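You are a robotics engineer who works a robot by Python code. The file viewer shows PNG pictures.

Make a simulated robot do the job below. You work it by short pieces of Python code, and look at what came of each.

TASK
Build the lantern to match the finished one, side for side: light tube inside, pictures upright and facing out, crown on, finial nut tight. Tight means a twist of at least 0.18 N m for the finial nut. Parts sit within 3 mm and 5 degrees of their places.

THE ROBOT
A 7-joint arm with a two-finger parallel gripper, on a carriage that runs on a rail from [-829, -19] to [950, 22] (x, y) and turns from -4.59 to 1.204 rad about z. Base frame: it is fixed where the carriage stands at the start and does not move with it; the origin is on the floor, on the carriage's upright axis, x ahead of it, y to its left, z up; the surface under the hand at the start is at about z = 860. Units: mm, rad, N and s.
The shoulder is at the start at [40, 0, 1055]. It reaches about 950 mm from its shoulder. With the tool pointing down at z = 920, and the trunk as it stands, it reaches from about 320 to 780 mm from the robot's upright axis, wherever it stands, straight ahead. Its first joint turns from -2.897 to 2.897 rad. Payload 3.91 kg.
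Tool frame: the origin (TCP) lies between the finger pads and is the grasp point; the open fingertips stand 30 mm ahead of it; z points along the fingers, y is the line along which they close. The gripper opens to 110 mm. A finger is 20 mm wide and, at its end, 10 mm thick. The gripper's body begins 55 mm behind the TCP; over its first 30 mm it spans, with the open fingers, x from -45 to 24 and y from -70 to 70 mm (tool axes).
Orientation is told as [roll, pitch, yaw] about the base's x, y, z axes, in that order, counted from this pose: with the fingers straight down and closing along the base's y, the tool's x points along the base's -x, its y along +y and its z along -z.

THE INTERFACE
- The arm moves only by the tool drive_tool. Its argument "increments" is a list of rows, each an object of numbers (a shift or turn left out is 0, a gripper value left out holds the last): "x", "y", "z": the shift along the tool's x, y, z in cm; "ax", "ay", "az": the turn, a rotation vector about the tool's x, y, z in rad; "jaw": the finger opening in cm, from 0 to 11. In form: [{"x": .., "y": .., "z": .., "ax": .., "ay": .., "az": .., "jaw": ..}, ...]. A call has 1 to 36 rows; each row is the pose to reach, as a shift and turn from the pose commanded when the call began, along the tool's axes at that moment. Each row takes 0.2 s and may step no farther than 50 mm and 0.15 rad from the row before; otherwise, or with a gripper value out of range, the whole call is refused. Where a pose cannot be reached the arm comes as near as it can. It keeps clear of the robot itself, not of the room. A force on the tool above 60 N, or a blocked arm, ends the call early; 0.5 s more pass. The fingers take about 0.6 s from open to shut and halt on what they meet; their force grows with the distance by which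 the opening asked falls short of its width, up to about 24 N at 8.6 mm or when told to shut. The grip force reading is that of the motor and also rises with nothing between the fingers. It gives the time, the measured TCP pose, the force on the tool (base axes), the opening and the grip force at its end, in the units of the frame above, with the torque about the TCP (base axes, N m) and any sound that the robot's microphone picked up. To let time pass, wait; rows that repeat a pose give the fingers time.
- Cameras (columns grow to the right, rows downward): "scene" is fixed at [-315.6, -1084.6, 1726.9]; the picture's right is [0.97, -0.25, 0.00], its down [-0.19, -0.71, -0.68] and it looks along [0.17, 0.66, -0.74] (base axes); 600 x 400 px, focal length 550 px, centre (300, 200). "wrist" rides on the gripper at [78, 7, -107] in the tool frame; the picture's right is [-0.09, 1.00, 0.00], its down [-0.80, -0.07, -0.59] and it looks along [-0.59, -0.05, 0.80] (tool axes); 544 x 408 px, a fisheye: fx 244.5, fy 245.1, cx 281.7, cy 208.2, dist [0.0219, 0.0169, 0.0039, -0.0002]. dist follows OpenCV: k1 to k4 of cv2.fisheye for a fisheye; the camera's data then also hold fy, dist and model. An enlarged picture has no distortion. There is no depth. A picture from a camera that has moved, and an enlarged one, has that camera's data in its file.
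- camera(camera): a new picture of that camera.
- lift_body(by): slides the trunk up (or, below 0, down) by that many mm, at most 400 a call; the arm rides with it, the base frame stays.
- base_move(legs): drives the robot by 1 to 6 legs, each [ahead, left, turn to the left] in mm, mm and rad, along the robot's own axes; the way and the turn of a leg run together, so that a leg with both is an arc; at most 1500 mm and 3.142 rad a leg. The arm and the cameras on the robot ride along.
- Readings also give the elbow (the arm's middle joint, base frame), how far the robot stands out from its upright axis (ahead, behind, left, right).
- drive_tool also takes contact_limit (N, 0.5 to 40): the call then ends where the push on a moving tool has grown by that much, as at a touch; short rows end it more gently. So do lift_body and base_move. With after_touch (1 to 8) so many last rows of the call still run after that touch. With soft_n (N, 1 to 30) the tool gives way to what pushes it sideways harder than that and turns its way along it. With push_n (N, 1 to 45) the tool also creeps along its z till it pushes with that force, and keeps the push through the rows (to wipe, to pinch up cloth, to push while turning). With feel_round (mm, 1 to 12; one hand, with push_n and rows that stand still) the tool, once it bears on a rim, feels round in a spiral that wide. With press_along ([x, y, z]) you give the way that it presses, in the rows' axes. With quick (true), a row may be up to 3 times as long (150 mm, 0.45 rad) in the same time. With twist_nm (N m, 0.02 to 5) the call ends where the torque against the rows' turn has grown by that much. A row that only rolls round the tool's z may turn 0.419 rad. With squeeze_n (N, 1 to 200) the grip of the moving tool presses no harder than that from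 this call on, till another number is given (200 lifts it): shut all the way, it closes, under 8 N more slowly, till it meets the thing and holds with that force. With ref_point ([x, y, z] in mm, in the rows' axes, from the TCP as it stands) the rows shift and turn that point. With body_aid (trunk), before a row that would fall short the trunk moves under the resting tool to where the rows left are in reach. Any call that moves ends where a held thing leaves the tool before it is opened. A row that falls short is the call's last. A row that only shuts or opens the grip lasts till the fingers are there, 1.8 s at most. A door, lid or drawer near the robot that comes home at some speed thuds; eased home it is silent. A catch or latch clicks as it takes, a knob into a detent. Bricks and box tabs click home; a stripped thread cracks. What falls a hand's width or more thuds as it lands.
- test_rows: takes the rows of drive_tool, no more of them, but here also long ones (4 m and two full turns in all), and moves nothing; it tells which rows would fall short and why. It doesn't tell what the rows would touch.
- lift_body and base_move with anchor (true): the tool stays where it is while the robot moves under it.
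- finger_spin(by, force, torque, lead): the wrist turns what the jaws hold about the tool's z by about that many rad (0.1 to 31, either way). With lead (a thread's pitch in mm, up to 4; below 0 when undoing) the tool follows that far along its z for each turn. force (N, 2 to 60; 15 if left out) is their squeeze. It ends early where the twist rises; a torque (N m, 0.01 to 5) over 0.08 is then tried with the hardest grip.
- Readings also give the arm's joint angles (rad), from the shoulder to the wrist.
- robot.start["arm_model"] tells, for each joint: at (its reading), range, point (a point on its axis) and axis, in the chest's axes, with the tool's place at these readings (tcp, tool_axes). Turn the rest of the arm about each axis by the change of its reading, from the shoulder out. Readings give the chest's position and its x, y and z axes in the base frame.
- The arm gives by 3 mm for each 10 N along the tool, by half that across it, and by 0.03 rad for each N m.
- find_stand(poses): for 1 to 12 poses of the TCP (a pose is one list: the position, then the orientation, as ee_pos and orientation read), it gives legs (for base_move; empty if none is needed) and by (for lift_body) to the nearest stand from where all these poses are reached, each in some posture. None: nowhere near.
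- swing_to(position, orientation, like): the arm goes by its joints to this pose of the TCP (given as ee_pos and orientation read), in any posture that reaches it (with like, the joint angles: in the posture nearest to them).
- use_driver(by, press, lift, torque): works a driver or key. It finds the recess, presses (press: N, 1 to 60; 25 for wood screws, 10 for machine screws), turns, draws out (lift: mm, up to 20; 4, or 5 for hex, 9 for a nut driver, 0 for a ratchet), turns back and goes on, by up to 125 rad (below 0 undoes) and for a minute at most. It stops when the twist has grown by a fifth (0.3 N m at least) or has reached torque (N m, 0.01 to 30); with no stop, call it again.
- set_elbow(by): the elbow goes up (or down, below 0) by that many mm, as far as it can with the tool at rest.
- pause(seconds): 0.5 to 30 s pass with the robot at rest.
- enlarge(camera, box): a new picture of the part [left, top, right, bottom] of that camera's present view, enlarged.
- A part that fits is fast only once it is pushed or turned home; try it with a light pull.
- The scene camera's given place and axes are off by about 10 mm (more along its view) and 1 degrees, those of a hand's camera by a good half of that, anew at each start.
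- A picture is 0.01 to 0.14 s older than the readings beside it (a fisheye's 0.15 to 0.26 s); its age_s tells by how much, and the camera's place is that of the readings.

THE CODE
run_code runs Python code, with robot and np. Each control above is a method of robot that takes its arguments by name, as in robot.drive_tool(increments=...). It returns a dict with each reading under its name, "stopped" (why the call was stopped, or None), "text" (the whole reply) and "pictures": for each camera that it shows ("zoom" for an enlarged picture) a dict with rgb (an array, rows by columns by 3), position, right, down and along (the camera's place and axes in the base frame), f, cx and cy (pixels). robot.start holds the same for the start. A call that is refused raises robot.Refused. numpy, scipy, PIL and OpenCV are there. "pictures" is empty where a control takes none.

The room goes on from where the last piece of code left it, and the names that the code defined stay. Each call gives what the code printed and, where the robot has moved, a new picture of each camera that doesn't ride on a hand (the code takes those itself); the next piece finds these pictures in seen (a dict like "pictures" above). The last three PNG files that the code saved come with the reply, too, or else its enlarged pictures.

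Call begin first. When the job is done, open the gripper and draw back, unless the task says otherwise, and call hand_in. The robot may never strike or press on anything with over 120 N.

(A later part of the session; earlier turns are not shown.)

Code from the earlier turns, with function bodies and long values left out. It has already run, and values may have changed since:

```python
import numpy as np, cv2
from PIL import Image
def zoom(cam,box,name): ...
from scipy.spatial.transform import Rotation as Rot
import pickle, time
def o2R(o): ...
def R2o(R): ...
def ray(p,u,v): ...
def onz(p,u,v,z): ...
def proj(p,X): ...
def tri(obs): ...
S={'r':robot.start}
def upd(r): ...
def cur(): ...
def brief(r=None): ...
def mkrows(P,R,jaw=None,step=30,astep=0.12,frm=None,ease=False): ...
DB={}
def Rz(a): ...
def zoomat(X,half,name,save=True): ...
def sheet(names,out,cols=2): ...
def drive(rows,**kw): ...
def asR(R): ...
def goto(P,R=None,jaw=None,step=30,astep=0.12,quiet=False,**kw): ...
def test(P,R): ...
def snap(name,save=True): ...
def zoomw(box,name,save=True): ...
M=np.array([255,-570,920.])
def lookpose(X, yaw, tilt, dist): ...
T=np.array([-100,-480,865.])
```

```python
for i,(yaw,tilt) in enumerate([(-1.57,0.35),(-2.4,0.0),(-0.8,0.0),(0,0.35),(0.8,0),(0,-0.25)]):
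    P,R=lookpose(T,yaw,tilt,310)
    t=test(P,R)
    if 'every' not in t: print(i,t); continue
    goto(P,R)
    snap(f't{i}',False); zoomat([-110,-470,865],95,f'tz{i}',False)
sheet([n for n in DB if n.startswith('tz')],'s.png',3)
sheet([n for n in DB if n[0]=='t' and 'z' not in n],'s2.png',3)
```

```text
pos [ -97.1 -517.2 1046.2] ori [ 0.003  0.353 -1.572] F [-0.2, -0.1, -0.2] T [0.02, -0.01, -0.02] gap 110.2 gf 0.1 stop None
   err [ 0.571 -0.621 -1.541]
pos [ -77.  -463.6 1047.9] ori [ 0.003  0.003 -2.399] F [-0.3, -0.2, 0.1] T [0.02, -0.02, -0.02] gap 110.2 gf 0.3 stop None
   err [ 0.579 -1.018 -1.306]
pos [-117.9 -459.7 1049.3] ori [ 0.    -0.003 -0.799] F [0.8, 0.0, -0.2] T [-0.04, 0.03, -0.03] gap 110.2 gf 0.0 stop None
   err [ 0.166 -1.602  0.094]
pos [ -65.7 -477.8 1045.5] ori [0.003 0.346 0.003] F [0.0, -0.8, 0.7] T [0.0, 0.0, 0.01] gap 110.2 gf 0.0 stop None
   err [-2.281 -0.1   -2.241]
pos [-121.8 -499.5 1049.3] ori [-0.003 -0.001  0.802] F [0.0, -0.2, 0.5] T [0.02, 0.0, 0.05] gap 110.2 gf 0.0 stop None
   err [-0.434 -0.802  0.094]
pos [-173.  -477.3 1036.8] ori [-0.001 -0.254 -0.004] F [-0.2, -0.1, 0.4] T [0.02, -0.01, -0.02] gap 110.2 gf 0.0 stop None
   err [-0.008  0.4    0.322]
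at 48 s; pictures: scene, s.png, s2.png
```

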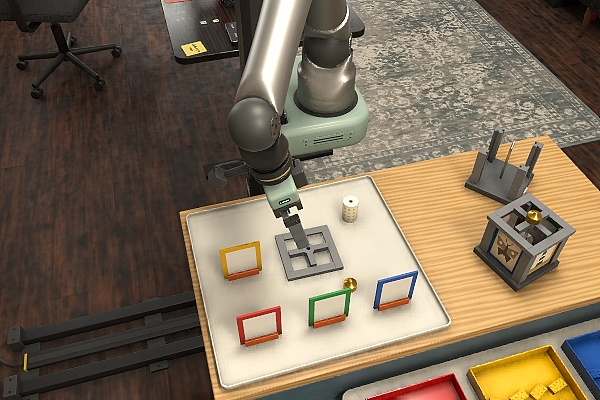

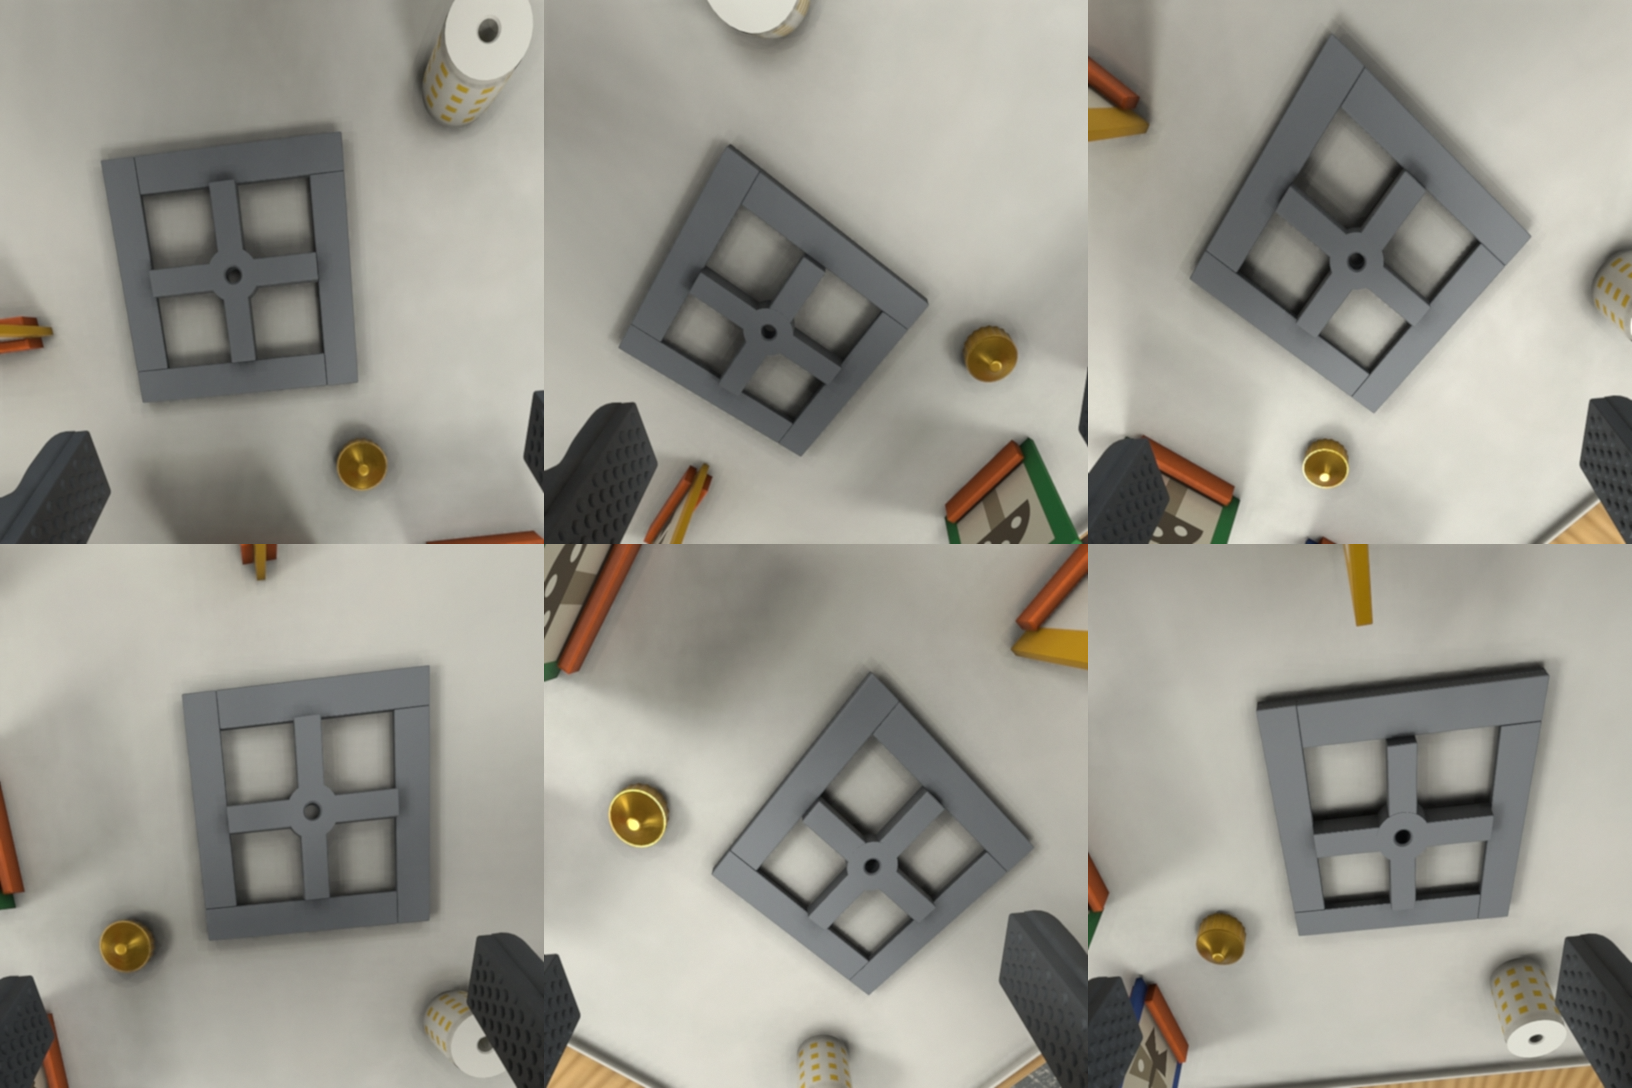

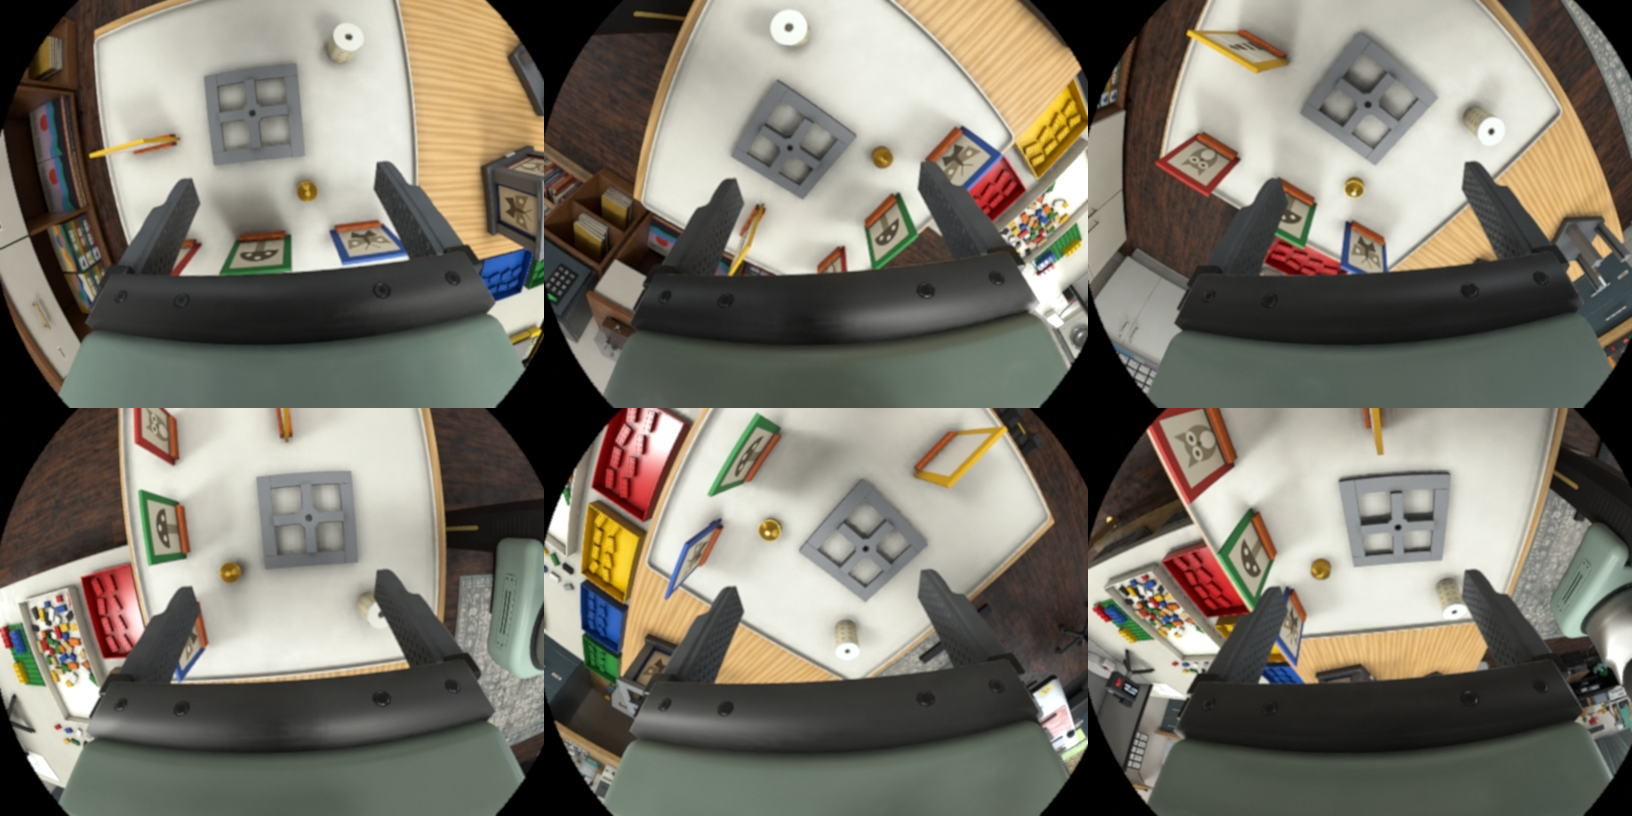

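```python
from scipy.optimize import least_squares
def camR(p): return np.stack([p['right'],p['down'],p['along']],1)
vs=[p for n,p in DB.items() if 'z' not in n]
Rm0=Rot.from_matrix(np.array([p['tcp'][1].T@camR(p) for p in vs])).mean().as_matrix()
tm0=np.mean([p['tcp'][1].T@(p['position']-p['tcp'][0]) for p in vs],0)
print(tm0,Rm0, np.std([p['tcp'][1].T@(p['position']-p['tcp'][0]) for p in vs],0))
def toolpose(p):
    t,R=p['tcp']
    R2=Rot.from_matrix(camR(p)@Rm0.T).as_matrix()
    Ra=Rot.from_matrix(np.array([R,R2])).mean().as_matrix()
    return 0.5*(t+p['position']-Ra@tm0),Ra
CAL=np.zeros(6)
def corr(p,cal=None,d=None):
    cal=CAL if cal is None else cal
    t,R=toolpose(p) if 'tp' not in p else p['tp']
    if d is None: d=p.get('d')
    if d is not None:
        t=t+d[:3]; R=Rot.from_rotvec(d[3:]).as_matrix()@R
    Rc=R@Rot.from_rotvec(cal[3:]).as_matrix()@Rm0
    q=dict(p); q['position']=t+R@(tm0+cal[:3]); q['right'],q['down'],q['along']=Rc.T
    q['tool']=(t,R)
    return q
for p in DB.values(): p['tp']=toolpose(p)
OBS={
'tz0':dict(A=(341,132),B=(102,160),C=(143,402),D=(357,382),H=(233,274),N=(363,470),U=(489,30)),
'tz1':dict(A=(187,148),D=(383,303),C=(257,456),B=(75,346),H=(225,331),N=(452,367)),
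'tz2':dict(B=(243,36),A=(443,236),D=(286,412),C=(103,275),H=(269,261),N=(236,477)),
'tz3':dict(C=(183,150),B=(429,122),A=(430,376),D=(209,396),H=(312,267),N=(121,405)),
'tz4':dict(C=(327,130),B=(488,302),A=(325,450),D=(168,327),H=(328,322),N=(89,280)),
'tz5':dict(C=(169,166),B=(460,130),A=(420,372),D=(211,391),H=(315,293),N=(128,411),U=(448,495)),
'fz0':dict(pW=(237,122),pS=(29,353),pN=(457,354),pE=(246,517),rod=(242,386)),
'fz1':dict(pS=(99,173),pW=(446,177),pN=(399,460),pE=(132,457),rod=(269,363)),
'fz2':dict(pS=(311,93),pW=(509,344),pN=(287,506),pE=(80,332),rod=(299,369)),
'fz3':dict(pW=(72,233),pN=(408,225),pE=(381,492),pS=(119,496),rod=(244,409)),
'fz4':dict(pN=(258,180),pE=(467,391),pW=(61,398),rod=(262,428)),
'fz5':dict(pN=(121,264),pE=(447,249),pS=(418,505),pW=(162,512),rod=(287,429)),
}
def BA(OBS):
    vn=list(OBS); pn=sorted({k for o in OBS.values() for k in o})
    X0=np.array([tri([(corr(DB[v]),*OBS[v][k]) for v in vn if k in OBS[v]])[0] for k in pn])
    def f(x):
        cal=x[:6]; D=x[6:6+6*len(vn)].reshape(-1,6); X=x[6+6*len(vn):].reshape(-1,3)
        res=[cal/np.array([5,5,5,.01,.01,.01]),(D/np.array([.6,.6,.6,.001,.001,.001])).ravel()]
        for v,d in zip(vn,D):
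            q=corr(DB[v],cal,d); ks=list(OBS[v])
            res.append(((proj(q,X[[pn.index(k) for k in ks]])-np.array([OBS[v][k] for k in ks]))/0.7).ravel())
        return np.concatenate(res)
    s=least_squares(f,np.r_[CAL,np.zeros(6*len(vn)),X0.ravel()],x_scale='jac')
    cov=np.linalg.inv(s.jac.T@s.jac); sd=np.sqrt(np.diag(cov))
    print('cal',s.x[:3],s.x[3:6]*1000,'sd',sd[:3],sd[3:6]*1000,'rms px',0.7*np.sqrt(np.mean(s.fun[6+6*len(vn):]**2)))
    print(s.x[6:6+6*len(vn)].reshape(-1,6)*[1,1,1,1e3,1e3,1e3])
    return s.x[:6],dict(zip(pn,s.x[6+6*len(vn):].reshape(-1,3)))
cal,PT=BA(OBS)
for k,v in PT.items(): print(k,v)
```

```text
[  77.455    6.704 -107.538] [[-0.088 -0.801 -0.592]
 [ 0.996 -0.071 -0.053]
 [ 0.    -0.595  0.804]] [0.859 0.694 0.863]
cal [-0.874 -1.524  0.399] [1.919 3.964 0.678] sd [1.845 0.956 4.645] [1.726 2.171 7.798] rms px 0.8241206672023731
[[ 0.358 -0.153 -0.438 -0.191 -0.248  0.024]
 [-0.367  0.43   0.274  0.256 -0.128  0.747]
 [ 0.525  0.278  0.226  0.167  0.092  0.229]
 [-0.244 -0.813 -0.084 -0.492  0.074  0.025]
 [-0.359  0.034  0.386  0.104  0.163 -0.715]
 [ 0.087  0.223 -0.364  0.108  0.092 -0.203]
 [-0.872  0.74   0.864  0.134 -0.132 -0.27 ]
 [ 0.041  0.17  -0.157  0.001  0.115 -0.631]
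 [ 0.543  0.201  0.006  0.149 -0.071 -0.724]
 [ 0.135 -0.802 -1.052  0.026 -0.138 -0.18 ]
 [-0.373 -0.142  0.321 -0.223  0.388  1.83 ]
 [ 0.527 -0.168  0.017 -0.064 -0.178 -0.031]]
A [ -75.192 -390.5    874.329]
B [-189.927 -391.718  873.544]
C [-188.718 -506.059  873.794]
D [ -73.961 -505.215  872.795]
H [-131.827 -448.267  881.202]
N [ -74.333 -549.876  886.747]
U [ -19.211 -374.774  916.396]
pE [ 412.787 -373.528  970.935]
pN [ 344.359 -291.902  971.468]
pS [ 331.068 -441.638  971.269]
pW [ 263.403 -359.963  971.411]
rod [ 337.766 -366.555  993.172]
at 48 s; pictures: none, as the robot has not moved
```

```python
from scipy.sparse import lil_matrix
names=[n for n in DB if 'z' not in n]
mask=np.zeros((408,544),np.uint8); cv2.circle(mask,(282,208),265,255,-1)
cv2.fillPoly(mask,[np.array([[0,408],[0,300],[95,258],[135,215],[178,170],[205,175],[205,215],[185,265],[395,255],[368,195],[370,152],[400,156],[450,205],[490,250],[544,300],[544,408]])],0)
sift=cv2.SIFT_create(contrastThreshold=0.02)
KP={}
for n in names:
    g=cv2.cvtColor(DB[n]['rgb'],cv2.COLOR_RGB2GRAY)
    k,d=sift.detectAndCompute(g,mask); KP[n]=(np.array([a.pt for a in k])-0.25,d)
def rays(p,uv):
    x=(uv[:,0]-p['cx'])/p['f']
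    if p.get('model')=='fisheye':
        y=(uv[:,1]-p['cy'])/p['fy']; td=np.hypot(x,y); t=td.copy(); k=p['dist']
        for i in range(20): t=td/(1+k[0]*t**2+k[1]*t**4+k[2]*t**6+k[3]*t**8)
        s=np.sin(t)/np.maximum(td,1e-9); d=np.stack([x*s,y*s,np.cos(t)],1)
    else:
        d=np.stack([x,(uv[:,1]-p['cy'])/p['f'],np.ones(len(x))],1); d/=np.linalg.norm(d,axis=1)[:,None]
    return d@camR(p).T
bf=cv2.BFMatcher(); MT=[]
for i,a in enumerate(names):
    for b in names[i+1:]:
        m=[x for x,y in bf.knnMatch(KP[a][1],KP[b][1],k=2) if x.distance<0.7*y.distance]
        if len(m)<5: continue
        ua=KP[a][0][[x.queryIdx for x in m]]; ub=KP[b][0][[x.trainIdx for x in m]]
        qa,qb=corr(DB[a],cal),corr(DB[b],cal)
        ra,rb=rays(qa,ua),rays(qb,ub); t=qb['position']-qa['position']; t/=np.linalg.norm(t)
        e=np.einsum('ij,ij->i',np.cross(t,ra),rb)/np.sqrt(np.sum(np.cross(t,ra)**2,1)+np.sum(np.cross(t,rb)**2,1))
        ok=np.abs(e)<0.012
        if ok.sum()>=6: MT.append((a,b,ua[ok],ub[ok]))
print(len(MT),sum(len(m[2]) for m in MT))
pn=sorted(PT); 
def fz(v): return v.replace('z','')
def f(x):
    cal=x[:6]; D=x[6:6+6*len(names)].reshape(-1,6); X=x[6+6*len(names):].reshape(-1,3)
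    res=[cal/np.array([5,5,5,.01,.01,.01]),(D/np.array([.6,.6,.6,.001,.001,.001])).ravel()]
    Q={n:corr(DB[n],cal,d) for n,d in zip(names,D)}
    for v in OBS:
        q=corr(DB[v],cal,D[names.index(fz(v))]); ks=list(OBS[v])
        res.append(((proj(q,X[[pn.index(k) for k in ks]])-np.array([OBS[v][k] for k in ks]))/0.9).ravel())
    for a,b,ua,ub in MT:
        qa,qb=Q[a],Q[b]
        ra,rb=rays(qa,ua),rays(qb,ub); t=qb['position']-qa['position']; t=t/np.linalg.norm(t)
        e=np.einsum('ij,ij->i',np.cross(t,ra),rb)/np.sqrt(np.sum(np.cross(t,ra)**2,1)+np.sum(np.cross(t,rb)**2,1))*245/0.6
        res.append(np.sign(e)*np.sqrt(2*np.log1p(e*e/2)))
    return np.concatenate(res)
t0=time.time()
s=least_squares(f,np.r_[cal,np.zeros(6*len(names)),np.array([PT[k] for k in pn]).ravel()],x_scale='jac',max_nfev=8)
cov=np.linalg.inv(s.jac.T@s.jac); sd=np.sqrt(np.diag(cov))
print(time.time()-t0,'cal',s.x[:3],s.x[3:6]*1000,'sd',sd[:3],sd[3:6]*1000,np.sqrt(np.mean(s.fun**2)))
D=s.x[6:6+6*len(names)].reshape(-1,6)
for n,d in zip(names,D): print(n,d*[1,1,1,1e3,1e3,1e3])
print(dict(zip(pn,s.x[6+6*len(names):].reshape(-1,3))))
```

```text
74 2971
139.5018186569214 cal [-3.267 -1.14   8.708] [0.304 0.903 9.077] sd [0.333 0.205 1.333] [0.327 0.625 1.04 ] 0.6410154726858439
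a0 [-0.618  0.664 -0.648  0.592  0.077 -0.233]
f0 [-0.206  0.439  0.144  0.661 -0.458 -0.209]
f1 [-0.001  0.005 -0.196  0.752 -0.233 -0.45 ]
f2 [ 0.533  0.055  0.25  -1.506  0.378  0.269]
f3 [ 0.136 -0.838 -0.681 -0.377 -0.464 -0.76 ]
f4 [-0.172 -0.426  0.492 -0.619  0.433  1.191]
f5 [ 0.554 -0.572 -0.19  -0.321  0.605 -0.071]
m0 [ 0.156  0.285  0.688 -0.218 -0.487 -0.638]
m1 [-0.245  0.092  0.029  0.114  0.431  0.156]
p0 [ 0.226  0.411  0.311 -0.201 -0.375 -0.065]
p1 [-0.533 -0.216 -0.205 -0.66  -0.029 -0.172]
p2 [ 0.141 -0.173 -0.201  1.601  1.42   0.247]
p3 [-0.411 -0.219 -0.167 -0.137  0.692  0.289]
t0 [ 0.205 -0.019  0.017  0.275 -0.656 -0.727]
t1 [-0.214  0.552  0.258  0.203  0.266 -0.042]
t2 [ 0.696  0.203 -0.334  1.254  0.049  0.66 ]
t3 [-0.181 -0.538  0.446 -1.08  -0.158  0.255]
t4 [-0.283  0.214  0.19  -0.539 -0.559  0.5  ]
t5 [ 0.216  0.082 -0.204  0.666 -0.446 -0.008]
{'A': array([ -74.966, -393.267,  874.872]), 'B': array([-186.298, -393.471,  873.807]), 'C': array([-186.112, -504.434,  874.001]), 'D': array([ -74.725, -504.538,  873.263]), 'H': array([-130.412, -448.798,  881.283]), 'N': array([ -75.469, -547.895,  886.711]), 'U': array([ -20.604, -378.727,  916.113]), 'pE': array([ 410.818, -373.869,  969.033]), 'pN': array([ 345.003, -293.893,  969.46 ]), 'pS': array([ 330.775, -439.423,  969.16 ]), 'pW': array([ 265.694, -359.41 ,  969.424]), 'rod': array([ 337.911, -366.476,  990.439])}
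at 48 s; pictures: none, as the robot has not moved
```

```python
cal2=s.x[:6].copy(); D2=dict(zip(names,D.copy())); PT2=dict(zip(pn,s.x[6+6*len(names):].reshape(-1,3)))
from PIL import ImageDraw
def overlay(q,segs,out=None,scale=2,color=(255,0,0),im=None,pts=None,box=None):
    if im is None: im=Image.fromarray(q['rgb']).resize((q['rgb'].shape[1]*scale,q['rgb'].shape[0]*scale),Image.BICUBIC)
    dr=ImageDraw.Draw(im)
    for a,b in segs:
        uv=(proj(q,np.linspace(a,b,8))+0.5)*scale-0.5
        dr.line([tuple(x) for x in uv],fill=color,width=1)
    if pts is not None:
        for u,v in (proj(q,np.array(pts))+0.5)*scale-0.5: dr.ellipse([u-2,v-2,u+2,v+2],outline=color)
    if out: im.save(out)
    return im
p=zoomw([160,110,420,290],'fing',False); p['tp']=toolpose(p)
def fingsegs(q,gap=110.2):
    t,R=q['tool']; L=[]
    for sg in(-1,1):
        P=[np.array(a,float) for a in[(10,sg*gap/2,-10),(10,sg*gap/2,30),(-10,sg*gap/2,30),(-10,sg*gap/2,-10)]]
        L+=[(t+R@P[i],t+R@P[i+1]) for i in range(3)]
    return L
q=corr(p,cal); im=overlay(q,fingsegs(q),scale=3)
q=corr(p,cal2); im=overlay(q,fingsegs(q),scale=3,color=(0,255,0),im=im)
im.crop((0,400,1632,1300)).save('o.png')
```

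```text
at 48 s; pictures: o.png
```

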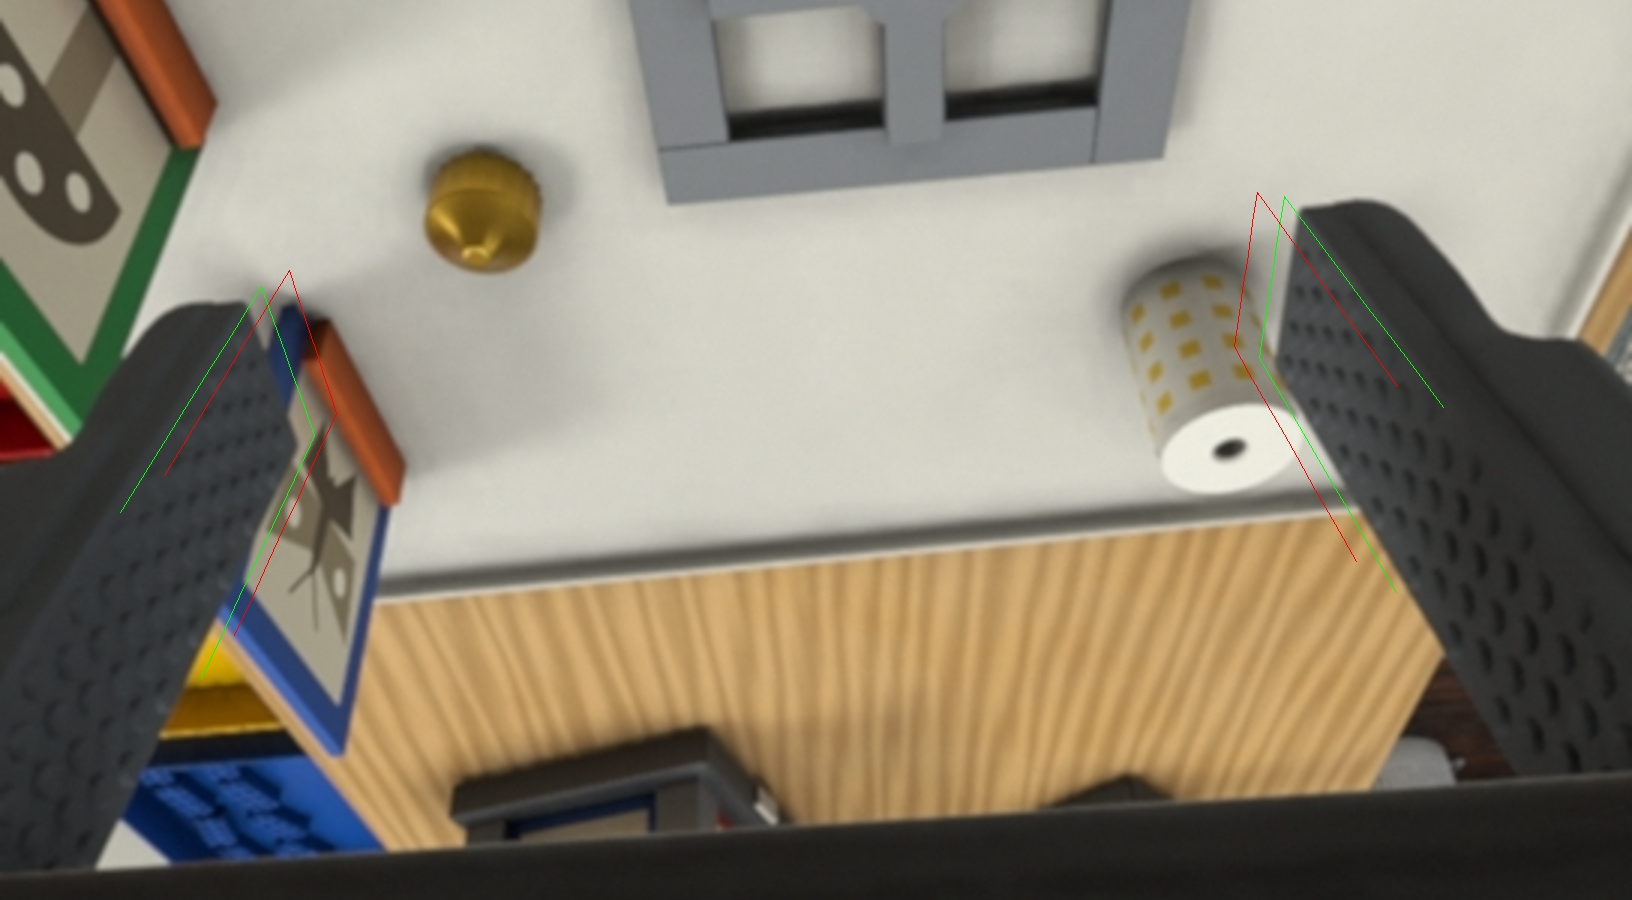

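```python
goto([-100,-440,1060],[0,0,0])
for g in (110,70,30,0):
    r=drive([dict(jaw=g/10)]*2)
    snap(f'g{g}',False)
    p=zoomw([170,130,400,250],f'gz{g}',False); p['tp']=toolpose(p); p['gap']=S['r']['finger_gap']; print(p['gap'],p['f'],p['cx'],p['cy'])
ims=[np.array(Image.fromarray(DB[f'gz{g}']['rgb'][150:350]).resize((544*3,600),Image.BICUBIC)) for g in (110,70,30,0)]
sheet(ims[:2],'s.png',1); sheet(ims[2:],'s2.png',1)
```

```text
pos [-100.2 -439.4 1060.8] ori [-0.001  0.001 -0.001] F [0.1, -0.6, 0.0] T [0.02, -0.01, 0.02] gap 110.2 gf 0.1 stop None
   err [-0.2  0.6  0.8]
110.2 520.1 262.9 316.1
69.8 520.1 262.9 316.1
29.8 520.1 262.9 316.1
0.1 520.1 262.9 316.1
at 54 s; pictures: scene, s.png, s2.png
```

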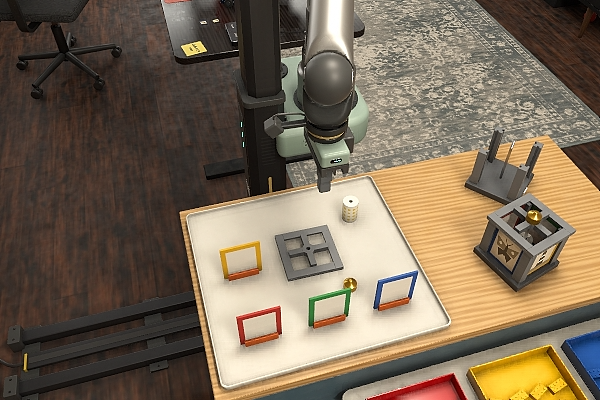

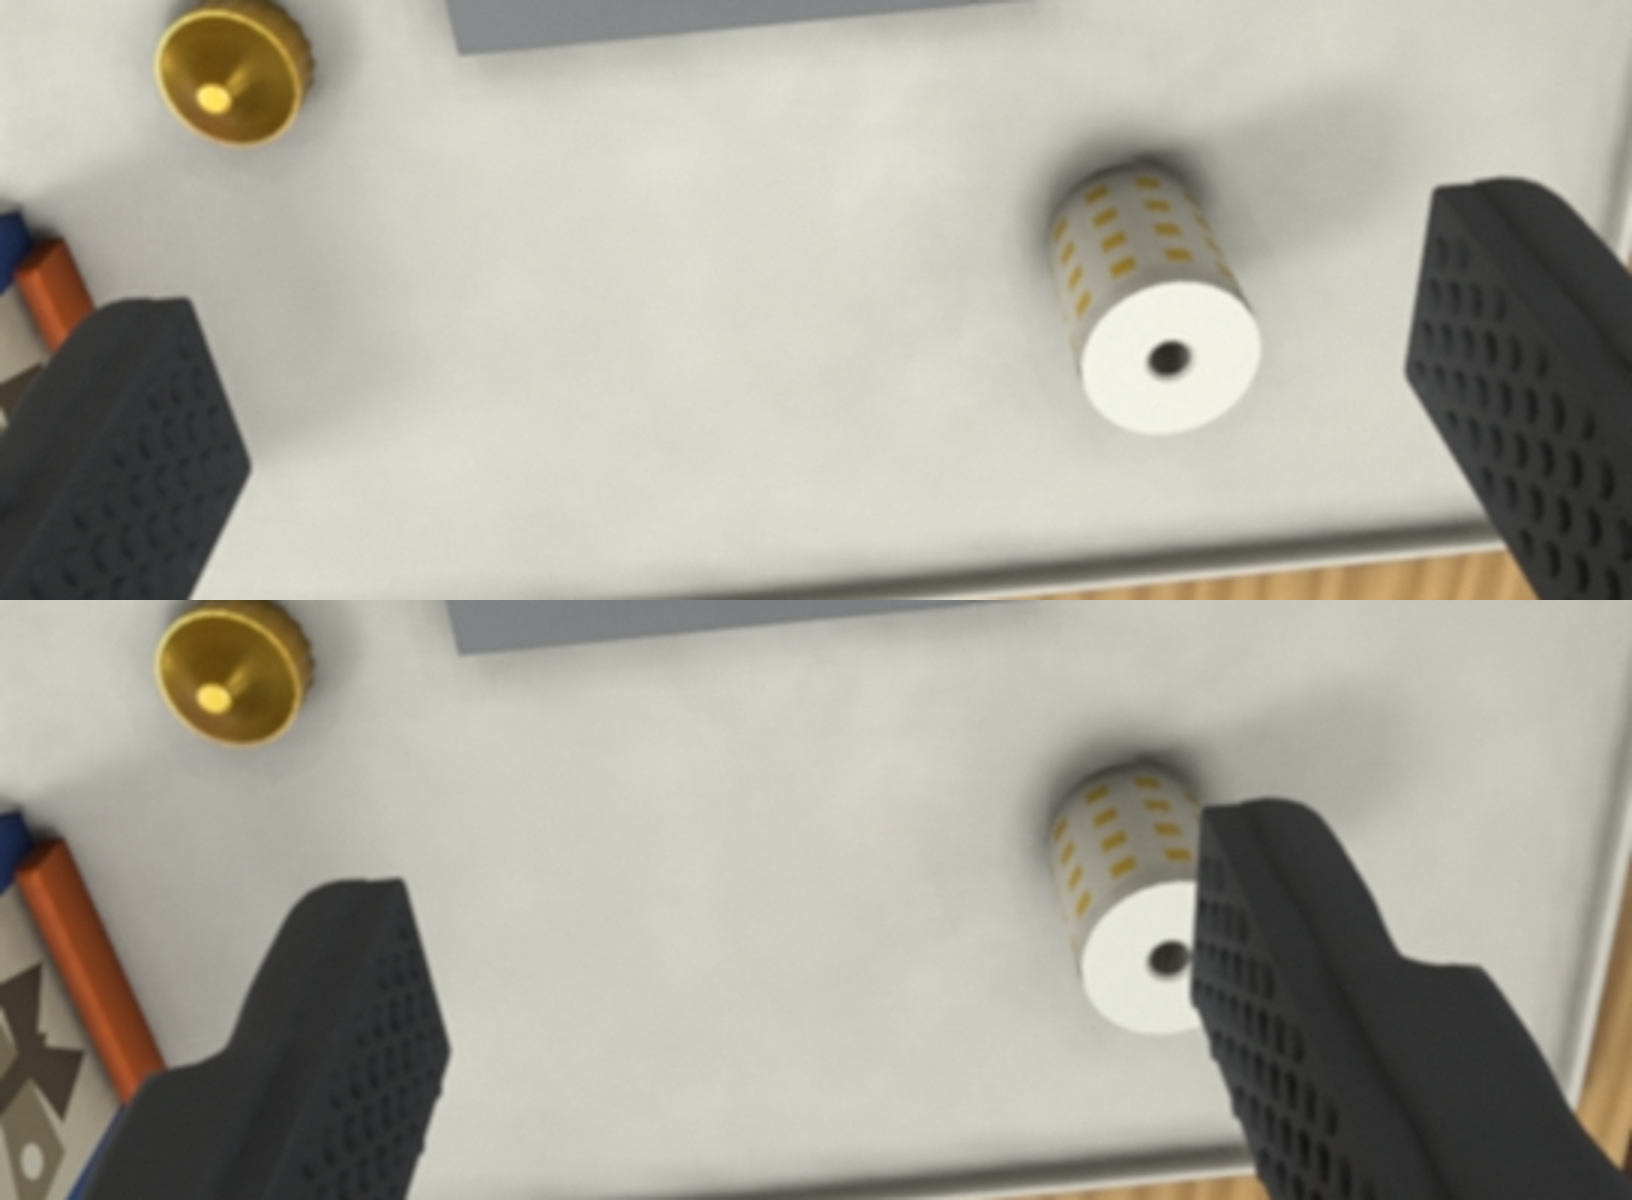

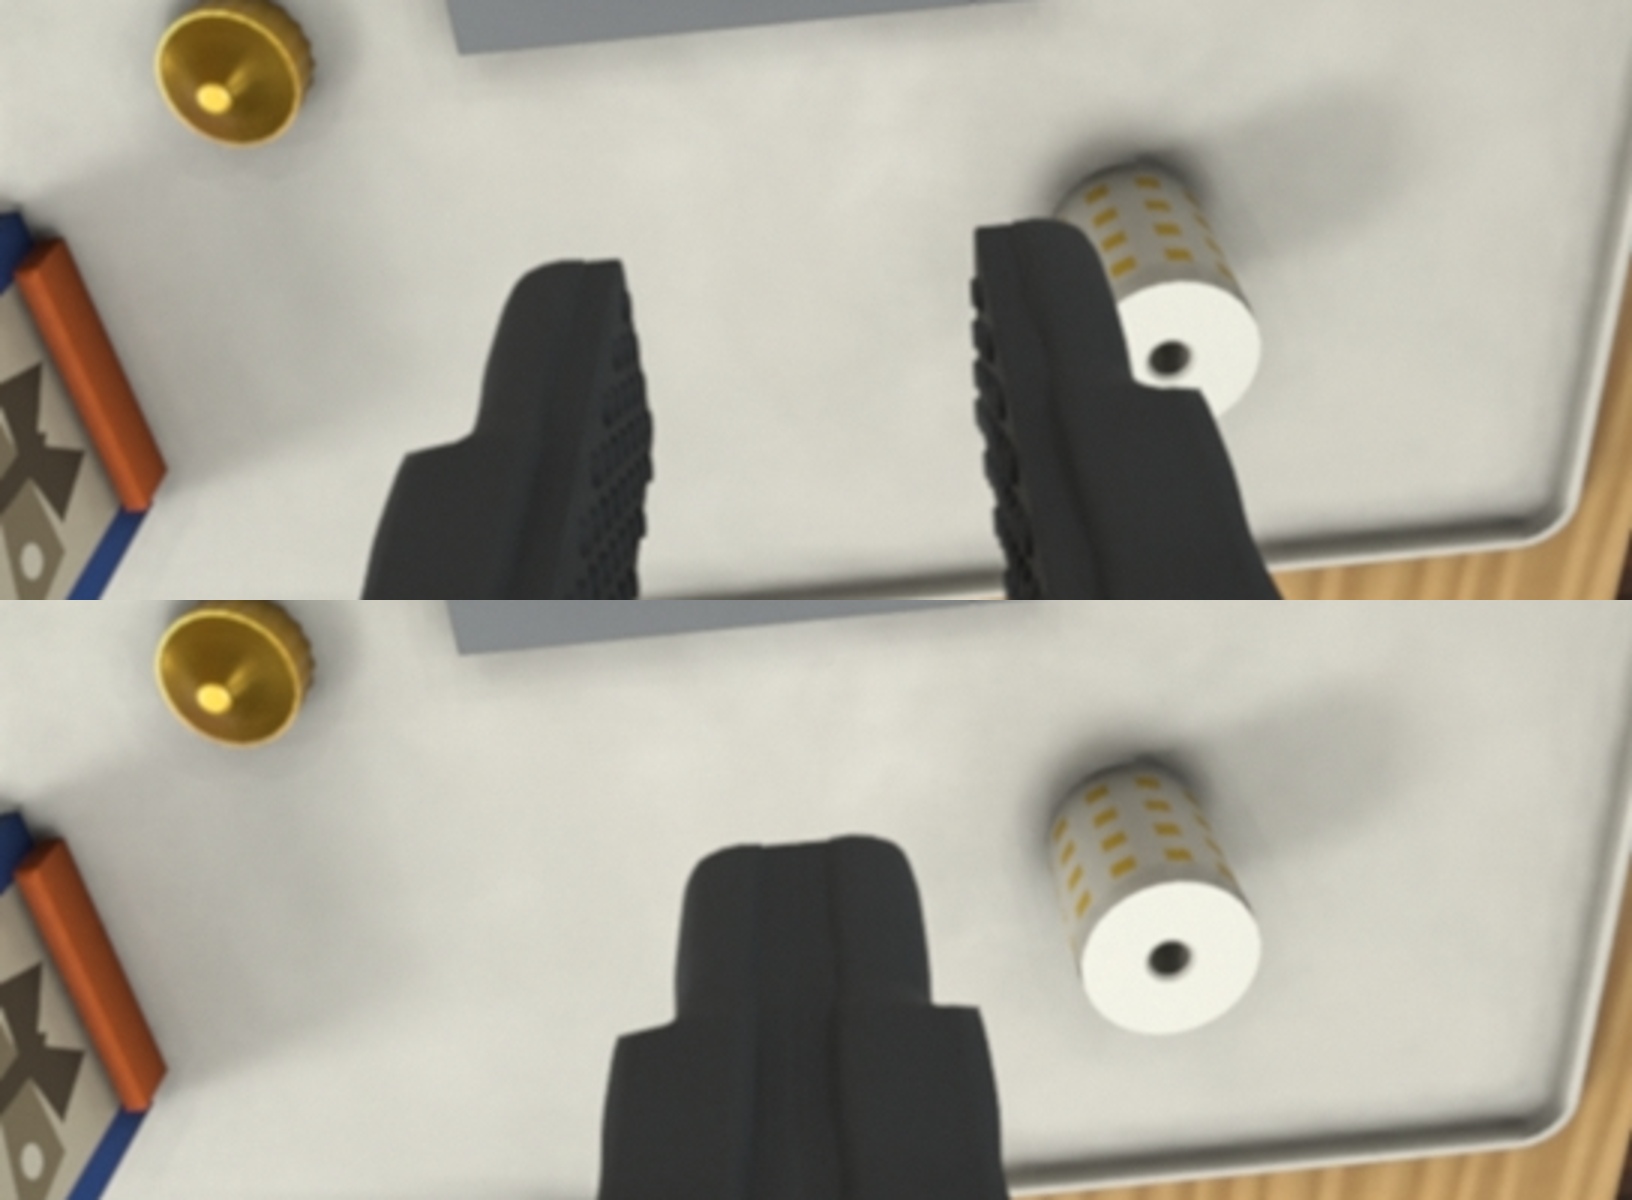

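```python
FO=[(110.2,-1,'n',188,299),(110.2,-1,'f',251,467),(110.2,1,'n',1435,187),(110.2,1,'f',1406,374),
(69.8,-1,'n',402,279),(69.8,-1,'f',450,450),(69.8,1,'n',1204,208),(69.8,1,'f',1190,394),(29.8,-1,'n',621,260),(29.8,1,'n',976,228)]
p=DB['gz110']
def ff(x,rot=None):
    c=np.r_[x[:3],cal2[3:]+x[5:8]]; q=corr(p,c); t,R=q['tool']; res=[]
    for g,sg,k,u,v in FO:
        X=t+R@np.array([x[3]*(1 if k=='n' else -1),sg*(g/2+x[4]),30])
        res+=list(proj(q,X)[0]-np.array([(u+.5)/3-.5,(v+.5)/3-.5+150]))
    return np.r_[np.array(res)/0.4,x[5:8]/0.002]
s3=least_squares(ff,np.r_[cal2[:3],10,0,0,0,0]); print(s3.x[:5],s3.x[5:]*1e3,s3.fun, np.sqrt(np.diag(np.linalg.inv(s3.jac.T@s3.jac))))
```

```text
[-3.27  -0.936 11.231  9.622  1.157] [ 0.379 -0.073 -0.029] [-0.417 -1.124 -0.277  0.658  0.492  0.86  -0.226  0.12   0.888 -0.235  0.624  1.307 -1.043  0.402  0.717 -2.03  -0.787 -0.284  0.09   0.323  0.19  -0.036
 -0.014] [0.302 0.275 0.329 0.047 0.098 0.002 0.002 0.001]
at 54 s; pictures: none, as the robot has not moved
```

```python
CAL=np.r_[-3.27,-1.0,10.5,0.5e-3,0.9e-3,9.07e-3]
for n,d in D2.items():
    DB[n]['d']=d
    zn=n[0]+'z'+n[1:]
    if zn in DB: DB[zn]['d']=d
PT={k:tri([(corr(DB[v]),*OBS[v][k]) for v in OBS if k in OBS[v]]) for k in pn}
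for k,v in PT.items(): print(k,*v)
def rectify(q,O,U,V,ur,vr,s):
    us=np.arange(ur[0],ur[1],1/s)+0.5/s; vv=np.arange(vr[1],vr[0],-1/s)-0.5/s
    X=np.array(O)+us[None,:,None]*np.array(U)+vv[:,None,None]*np.array(V)
    uv=proj(q,X.reshape(-1,3)).reshape(len(vv),len(us),2).astype(np.float32)
    return cv2.remap(q['rgb'],uv[...,0],uv[...,1],cv2.INTER_CUBIC)
def grid(im,ur,vr,s,step=10,col=(255,255,0)):
    im=np.ascontiguousarray(im)
    for u in np.arange(np.ceil(ur[0]/step)*step,ur[1],step):
        x=int(round((u-ur[0])*s)); cv2.line(im,(x,0),(x,8),col,1); cv2.putText(im,f'{u:g}',(x-8,20),0,0.35,col)
    for v in np.arange(np.ceil(vr[0]/step)*step,vr[1],step):
        y=int(round((vr[1]-v)*s)); cv2.line(im,(0,y),(8,y),col,1); cv2.putText(im,f'{v:g}',(10,y+4),0,0.35,col)
    return im
FC=np.mean([PT[k][0] for k in('pE','pN','pS','pW')],0); FA=np.radians(39.35)
print(FC)
U=Rz(FA)[:,0];V=Rz(FA)[:,1]
ims=[rectify(corr(DB[f'fz{i}']),FC,U,V,(-60,60),(-60,60),10).astype(float) for i in range(6)]
m=np.median(ims,0)
Image.fromarray(grid(np.clip(m*1.6,0,255).astype(np.uint8),(-60,60),(-60,60),10)).save('o.png')
```

```text
A [ -75.068 -393.101  873.511] [0.26, 1.54, 0.23, 0.64, 0.68, 0.44]
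B [-186.276 -393.341  872.433] [0.69, 0.38, 0.66, 0.4, 0.47, 0.24]
C [-186.099 -504.269  872.804] [0.19, 0.69, 1.31, 0.52, 0.6, 0.47]
D [ -74.827 -504.317  872.029] [0.04, 0.67, 0.31, 0.38, 1.11, 0.93]
H [-130.445 -448.681  879.966] [0.36, 0.49, 0.17, 0.56, 0.32, 0.28]
N [ -75.561 -547.719  885.195] [0.35, 0.56, 0.22, 0.55, 0.33, 0.66]
U [ -20.622 -378.485  914.863] [0.1, 0.1]
pE [ 410.878 -373.811  967.219] [0.2, 0.09, 0.33, 0.59, 0.12, 0.19]
pN [ 344.944 -293.852  967.693] [0.37, 0.29, 0.55, 0.45, 0.91, 0.48]
pS [ 330.737 -439.49   967.344] [0.66, 0.61, 0.1, 0.55, 0.76]
pW [ 265.586 -359.315  967.469] [1.08, 0.43, 0.49, 0.16, 0.57, 0.46]
rod [ 337.926 -366.444  988.644] [0.33, 0.44, 0.23, 0.21, 0.4, 0.21]
[ 338.037 -366.617  967.431]
at 54 s; pictures: o.png
```

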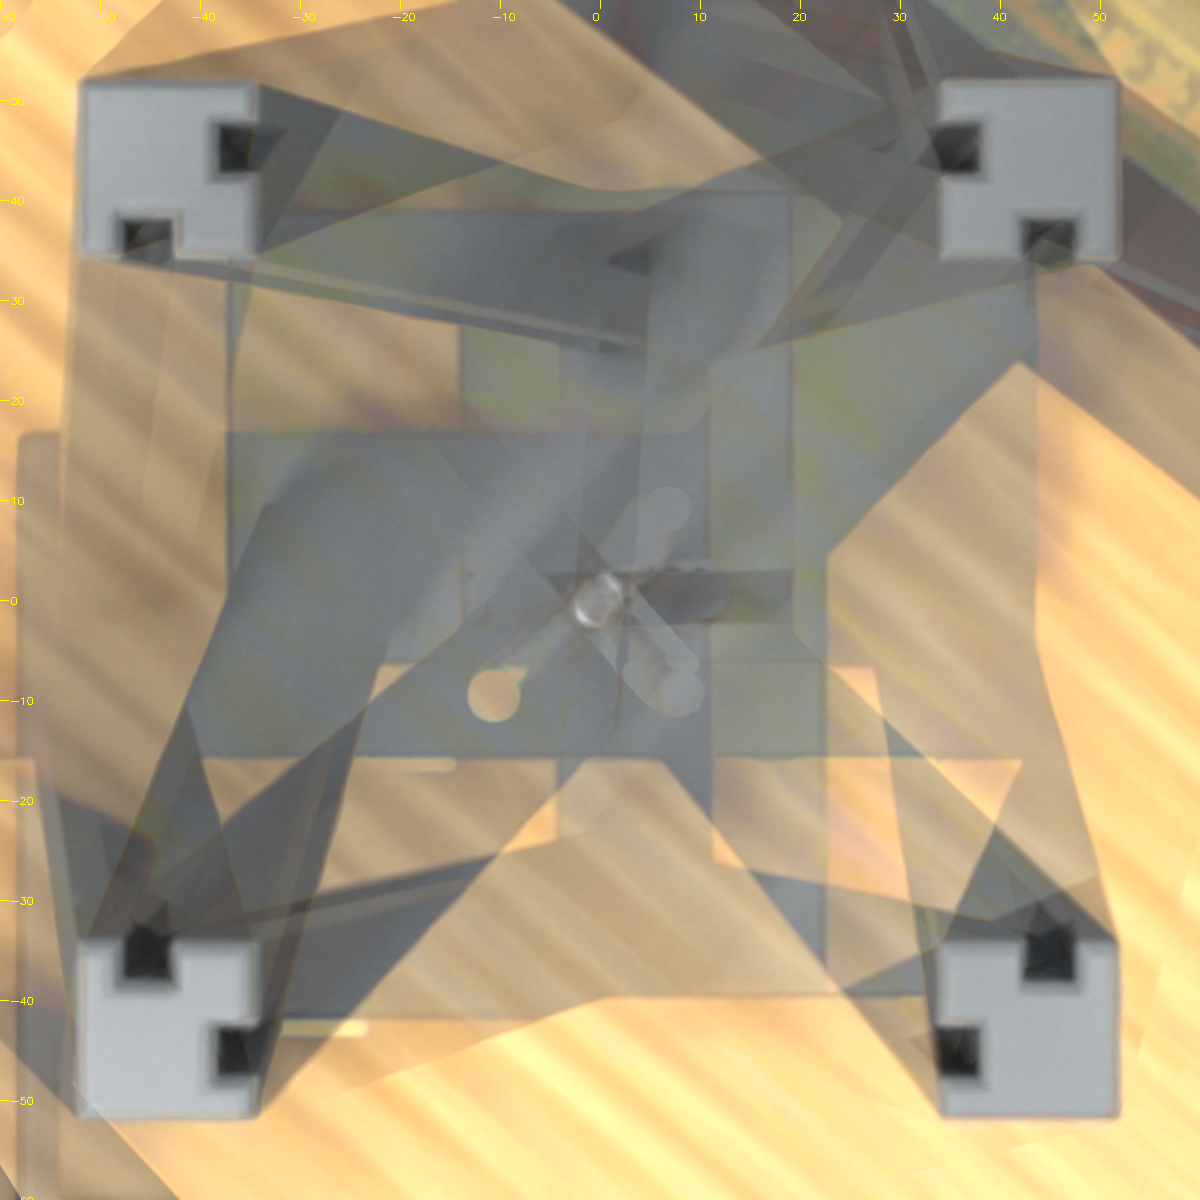

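```python
for z in np.arange(852,866,1.0):
    ims=[]
    for i in range(6):
        im=rectify(corr(DB[f'fz{i}']),[FC[0],FC[1],z],U,V,(-90,90),(-90,90),2).astype(np.float32)
        ok=((im[...,0]-im[...,2])>45).astype(np.uint8); ok=cv2.erode(ok,np.ones((15,15),np.uint8))>0
        g=im.mean(2); g=g-cv2.GaussianBlur(g,(0,0),4); ims.append((g,ok))
    num=den=0
    for i in range(6):
        for j in range(i):
            ok=ims[i][1]&ims[j][1]; a=ims[i][0][ok]; b=ims[j][0][ok]
            if ok.sum()>100: num+=np.sum(a*b); den+=np.sqrt(np.sum(a*a)*np.sum(b*b))
    print(z,round(num/den,3),end='; ')
print()
print(tri([(corr(DB[f'fz{i}']),*uv) for i,uv in enumerate([(248,264),(267,249),(289,253),(251,287),(264,301),(283,304)])]))
PP={'blue':('pz0',[(88,177),(398,148),(138,381),(385,355),(87,168),(397,140)]),
'green':('pz1',[(638-544,179),(943-544,150),(681-544,379),(927-544,353),(637-544,170),(942-544,141)]),
'red':('pz2',[(104,713-544),(408,686-544),(143,916-544),(387,891-544),(104,703-544),(407,676-544)]),
'yellow':('pz3',[(652-544,744-544),(969-544,714-544),(689-544,939-544),(943-544,911-544),(651-544,733-544),(968-544,703-544)])}
PAN={}
for c,(v,uv) in PP.items():
    q=corr(DB[v]); uv=543-np.array(uv,float)
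    def fp(x):
        cx,cy,z0,a,w,h,th=x; u=Rz(a)[:,0]; n=Rz(a)[:,1]; o=np.array([cx,cy,z0]); Z=np.array([0,0,h])
        X=[o+u*w/2+n*th/2+Z,o-u*w/2+n*th/2+Z,o+u*w/2+n*th/2,o-u*w/2+n*th/2,o+u*w/2-n*th/2+Z,o-u*w/2-n*th/2+Z]
        return np.r_[(proj(q,np.array(X))-uv).ravel(),(z0-864)*10]
    s4=least_squares(fp,[*onz(q,*uv[2:4].mean(0),864),0,75,85,4]); print(c,s4.x,np.abs(s4.fun).max()); PAN[c]=s4.x
```

```text
852.0 -0.033; 853.0 0.016; 854.0 0.096; 855.0 0.208; 856.0 0.349; 857.0 0.509; 858.0 0.672; 859.0 0.815; 860.0 0.909; 861.0 0.928; 862.0 0.867; 863.0 0.741; 864.0 0.58; 865.0 0.414; 
(array([ 337.869, -366.8  ,  878.618]), [0.32, 0.88, 0.42, 0.71, 0.3, 0.57])
blue [ -11.259 -604.841  864.       0.031   75.254   88.575    2.833] 0.7612471646893937
green [-137.017 -608.852  864.       0.033   75.52    87.896    3.072] 0.7496953407899127
red [-261.369 -612.558  864.       0.028   75.464   88.047    3.433] 0.9153979514811681
yellow [-266.536 -467.395  864.       0.03    75.449   87.712    3.444] 1.1300035595774034
at 54 s; pictures: none, as the robot has not moved
```

```python
def look(name,box=(170,60,400,290),save=True):
    r=upd(robot.pause(seconds=0.5))
    p=zoomw(box,name,save); p['tp']=toolpose(p); p['gap']=r['finger_gap']
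    q=corr(p); print(name,'tool',q['tool'][0],R2o(q['tool'][1]),'vs cmd',q['tool'][0]-S['cmd'][0],'F',r.get('mean force'))
    return q
YT=FA-np.pi/2
TU=PT['U'][0]
goto([TU[0],TU[1],1040],[0,0,YT],jaw=60)
goto([TU[0],TU[1],965],step=20)
q=look('u0',(190,80,380,270),False)
def circ(c,r,n=36,R=np.eye(3)):
    P=[np.array(c)+R@np.array([r*np.cos(a),r*np.sin(a),0]) for a in np.linspace(0,2*np.pi,n+1)]
    return list(zip(P[:-1],P[1:]))
overlay(q,circ(TU,15)+circ(TU,3.5)+circ([TU[0],TU[1],864.5],15),'o.png')
```

```text
pos [ -19.2 -379.1 1039.8] ori [-0.003  0.004 -0.887] F [0.2, 0.0, -1.4] T [-0.01, 0.03, -0.01] gap 59.9 gf 0.0 stop None
   err [ 1.422 -0.615 -0.2  ]
pos [ -20.8 -378.1  963.5] ori [-0.003  0.004 -0.885] F [-0.2, 0.0, 0.7] T [-0.04, 0.01, -0.03] gap 59.9 gf 0.0 stop None
   err [-0.178  0.385 -1.5  ]
u0 tool [ -21.263 -379.185  963.617] [-0.002  0.004 -0.885] vs cmd [-0.64  -0.701 -1.383] F [-0.14, 0.13, -0.07]
at 58 s; pictures: scene, o.png
```

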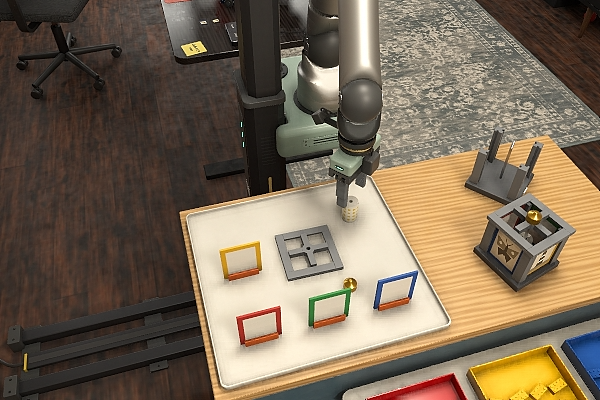

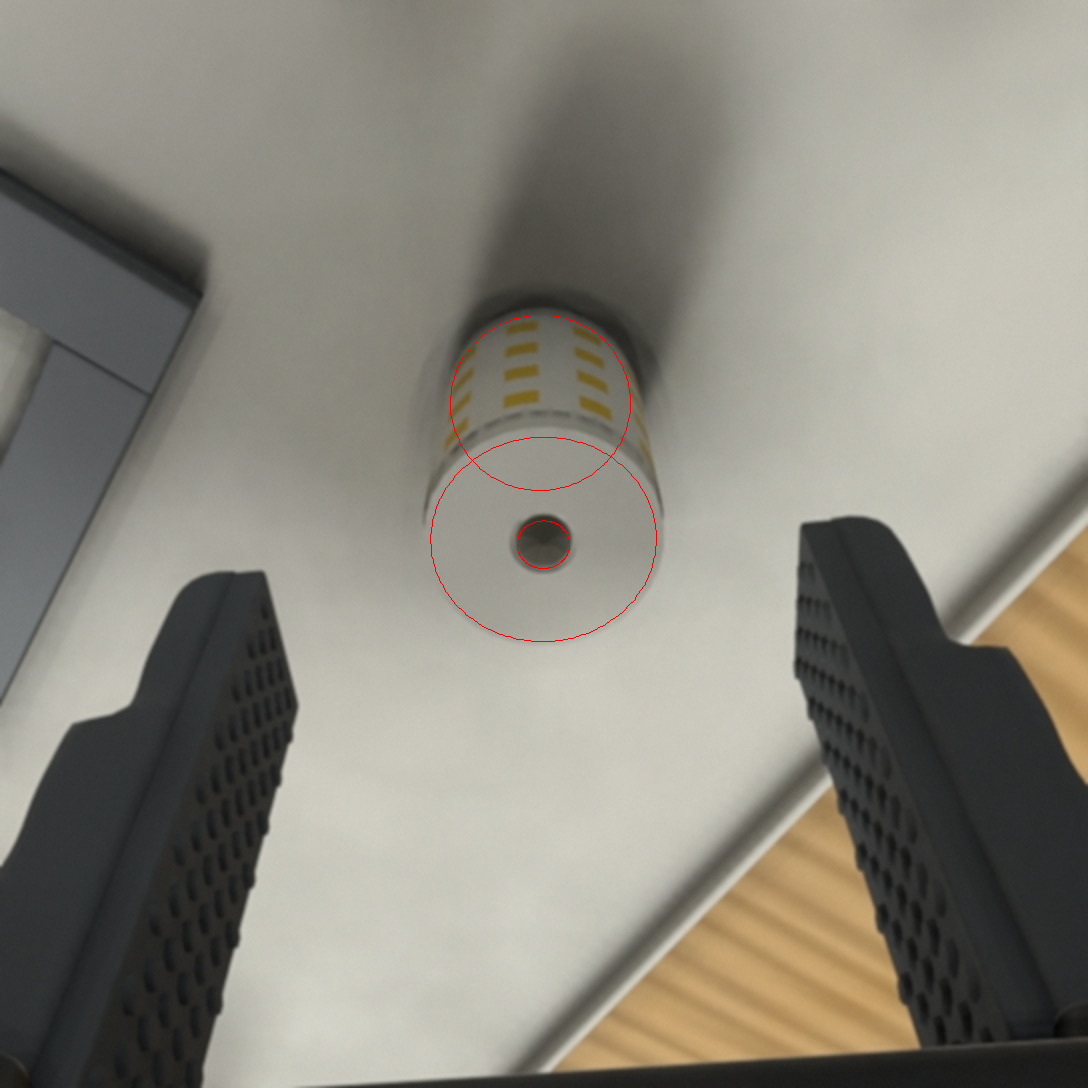

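```python
goto([TU[0]+0.3,TU[1]+0.3,930.5],step=10,contact_limit=6)
q=look('u1',(190,110,380,300),False)
overlay(q,circ(TU,15.7)+circ(TU,4)+circ([TU[0],TU[1],864.5],15.7),'o.png')
t,R=q['tool']; print(R.T@(TU-t))
```

```text
pos [ -19.5 -378.3  929.2] ori [-0.003  0.004 -0.885] F [0.3, -0.1, 0.7] T [0.01, -0.03, 0.0] gap 59.9 gf 0.1 stop None
   err [ 0.822 -0.115 -1.3  ]
u1 tool [ -18.958 -378.411  929.404] [-0.002  0.003 -0.884] vs cmd [ 1.364 -0.226 -1.096] F [0.44, -0.14, -0.3]
[ 0.947 -1.303 14.547]
at 60 s; pictures: scene, o.png
```

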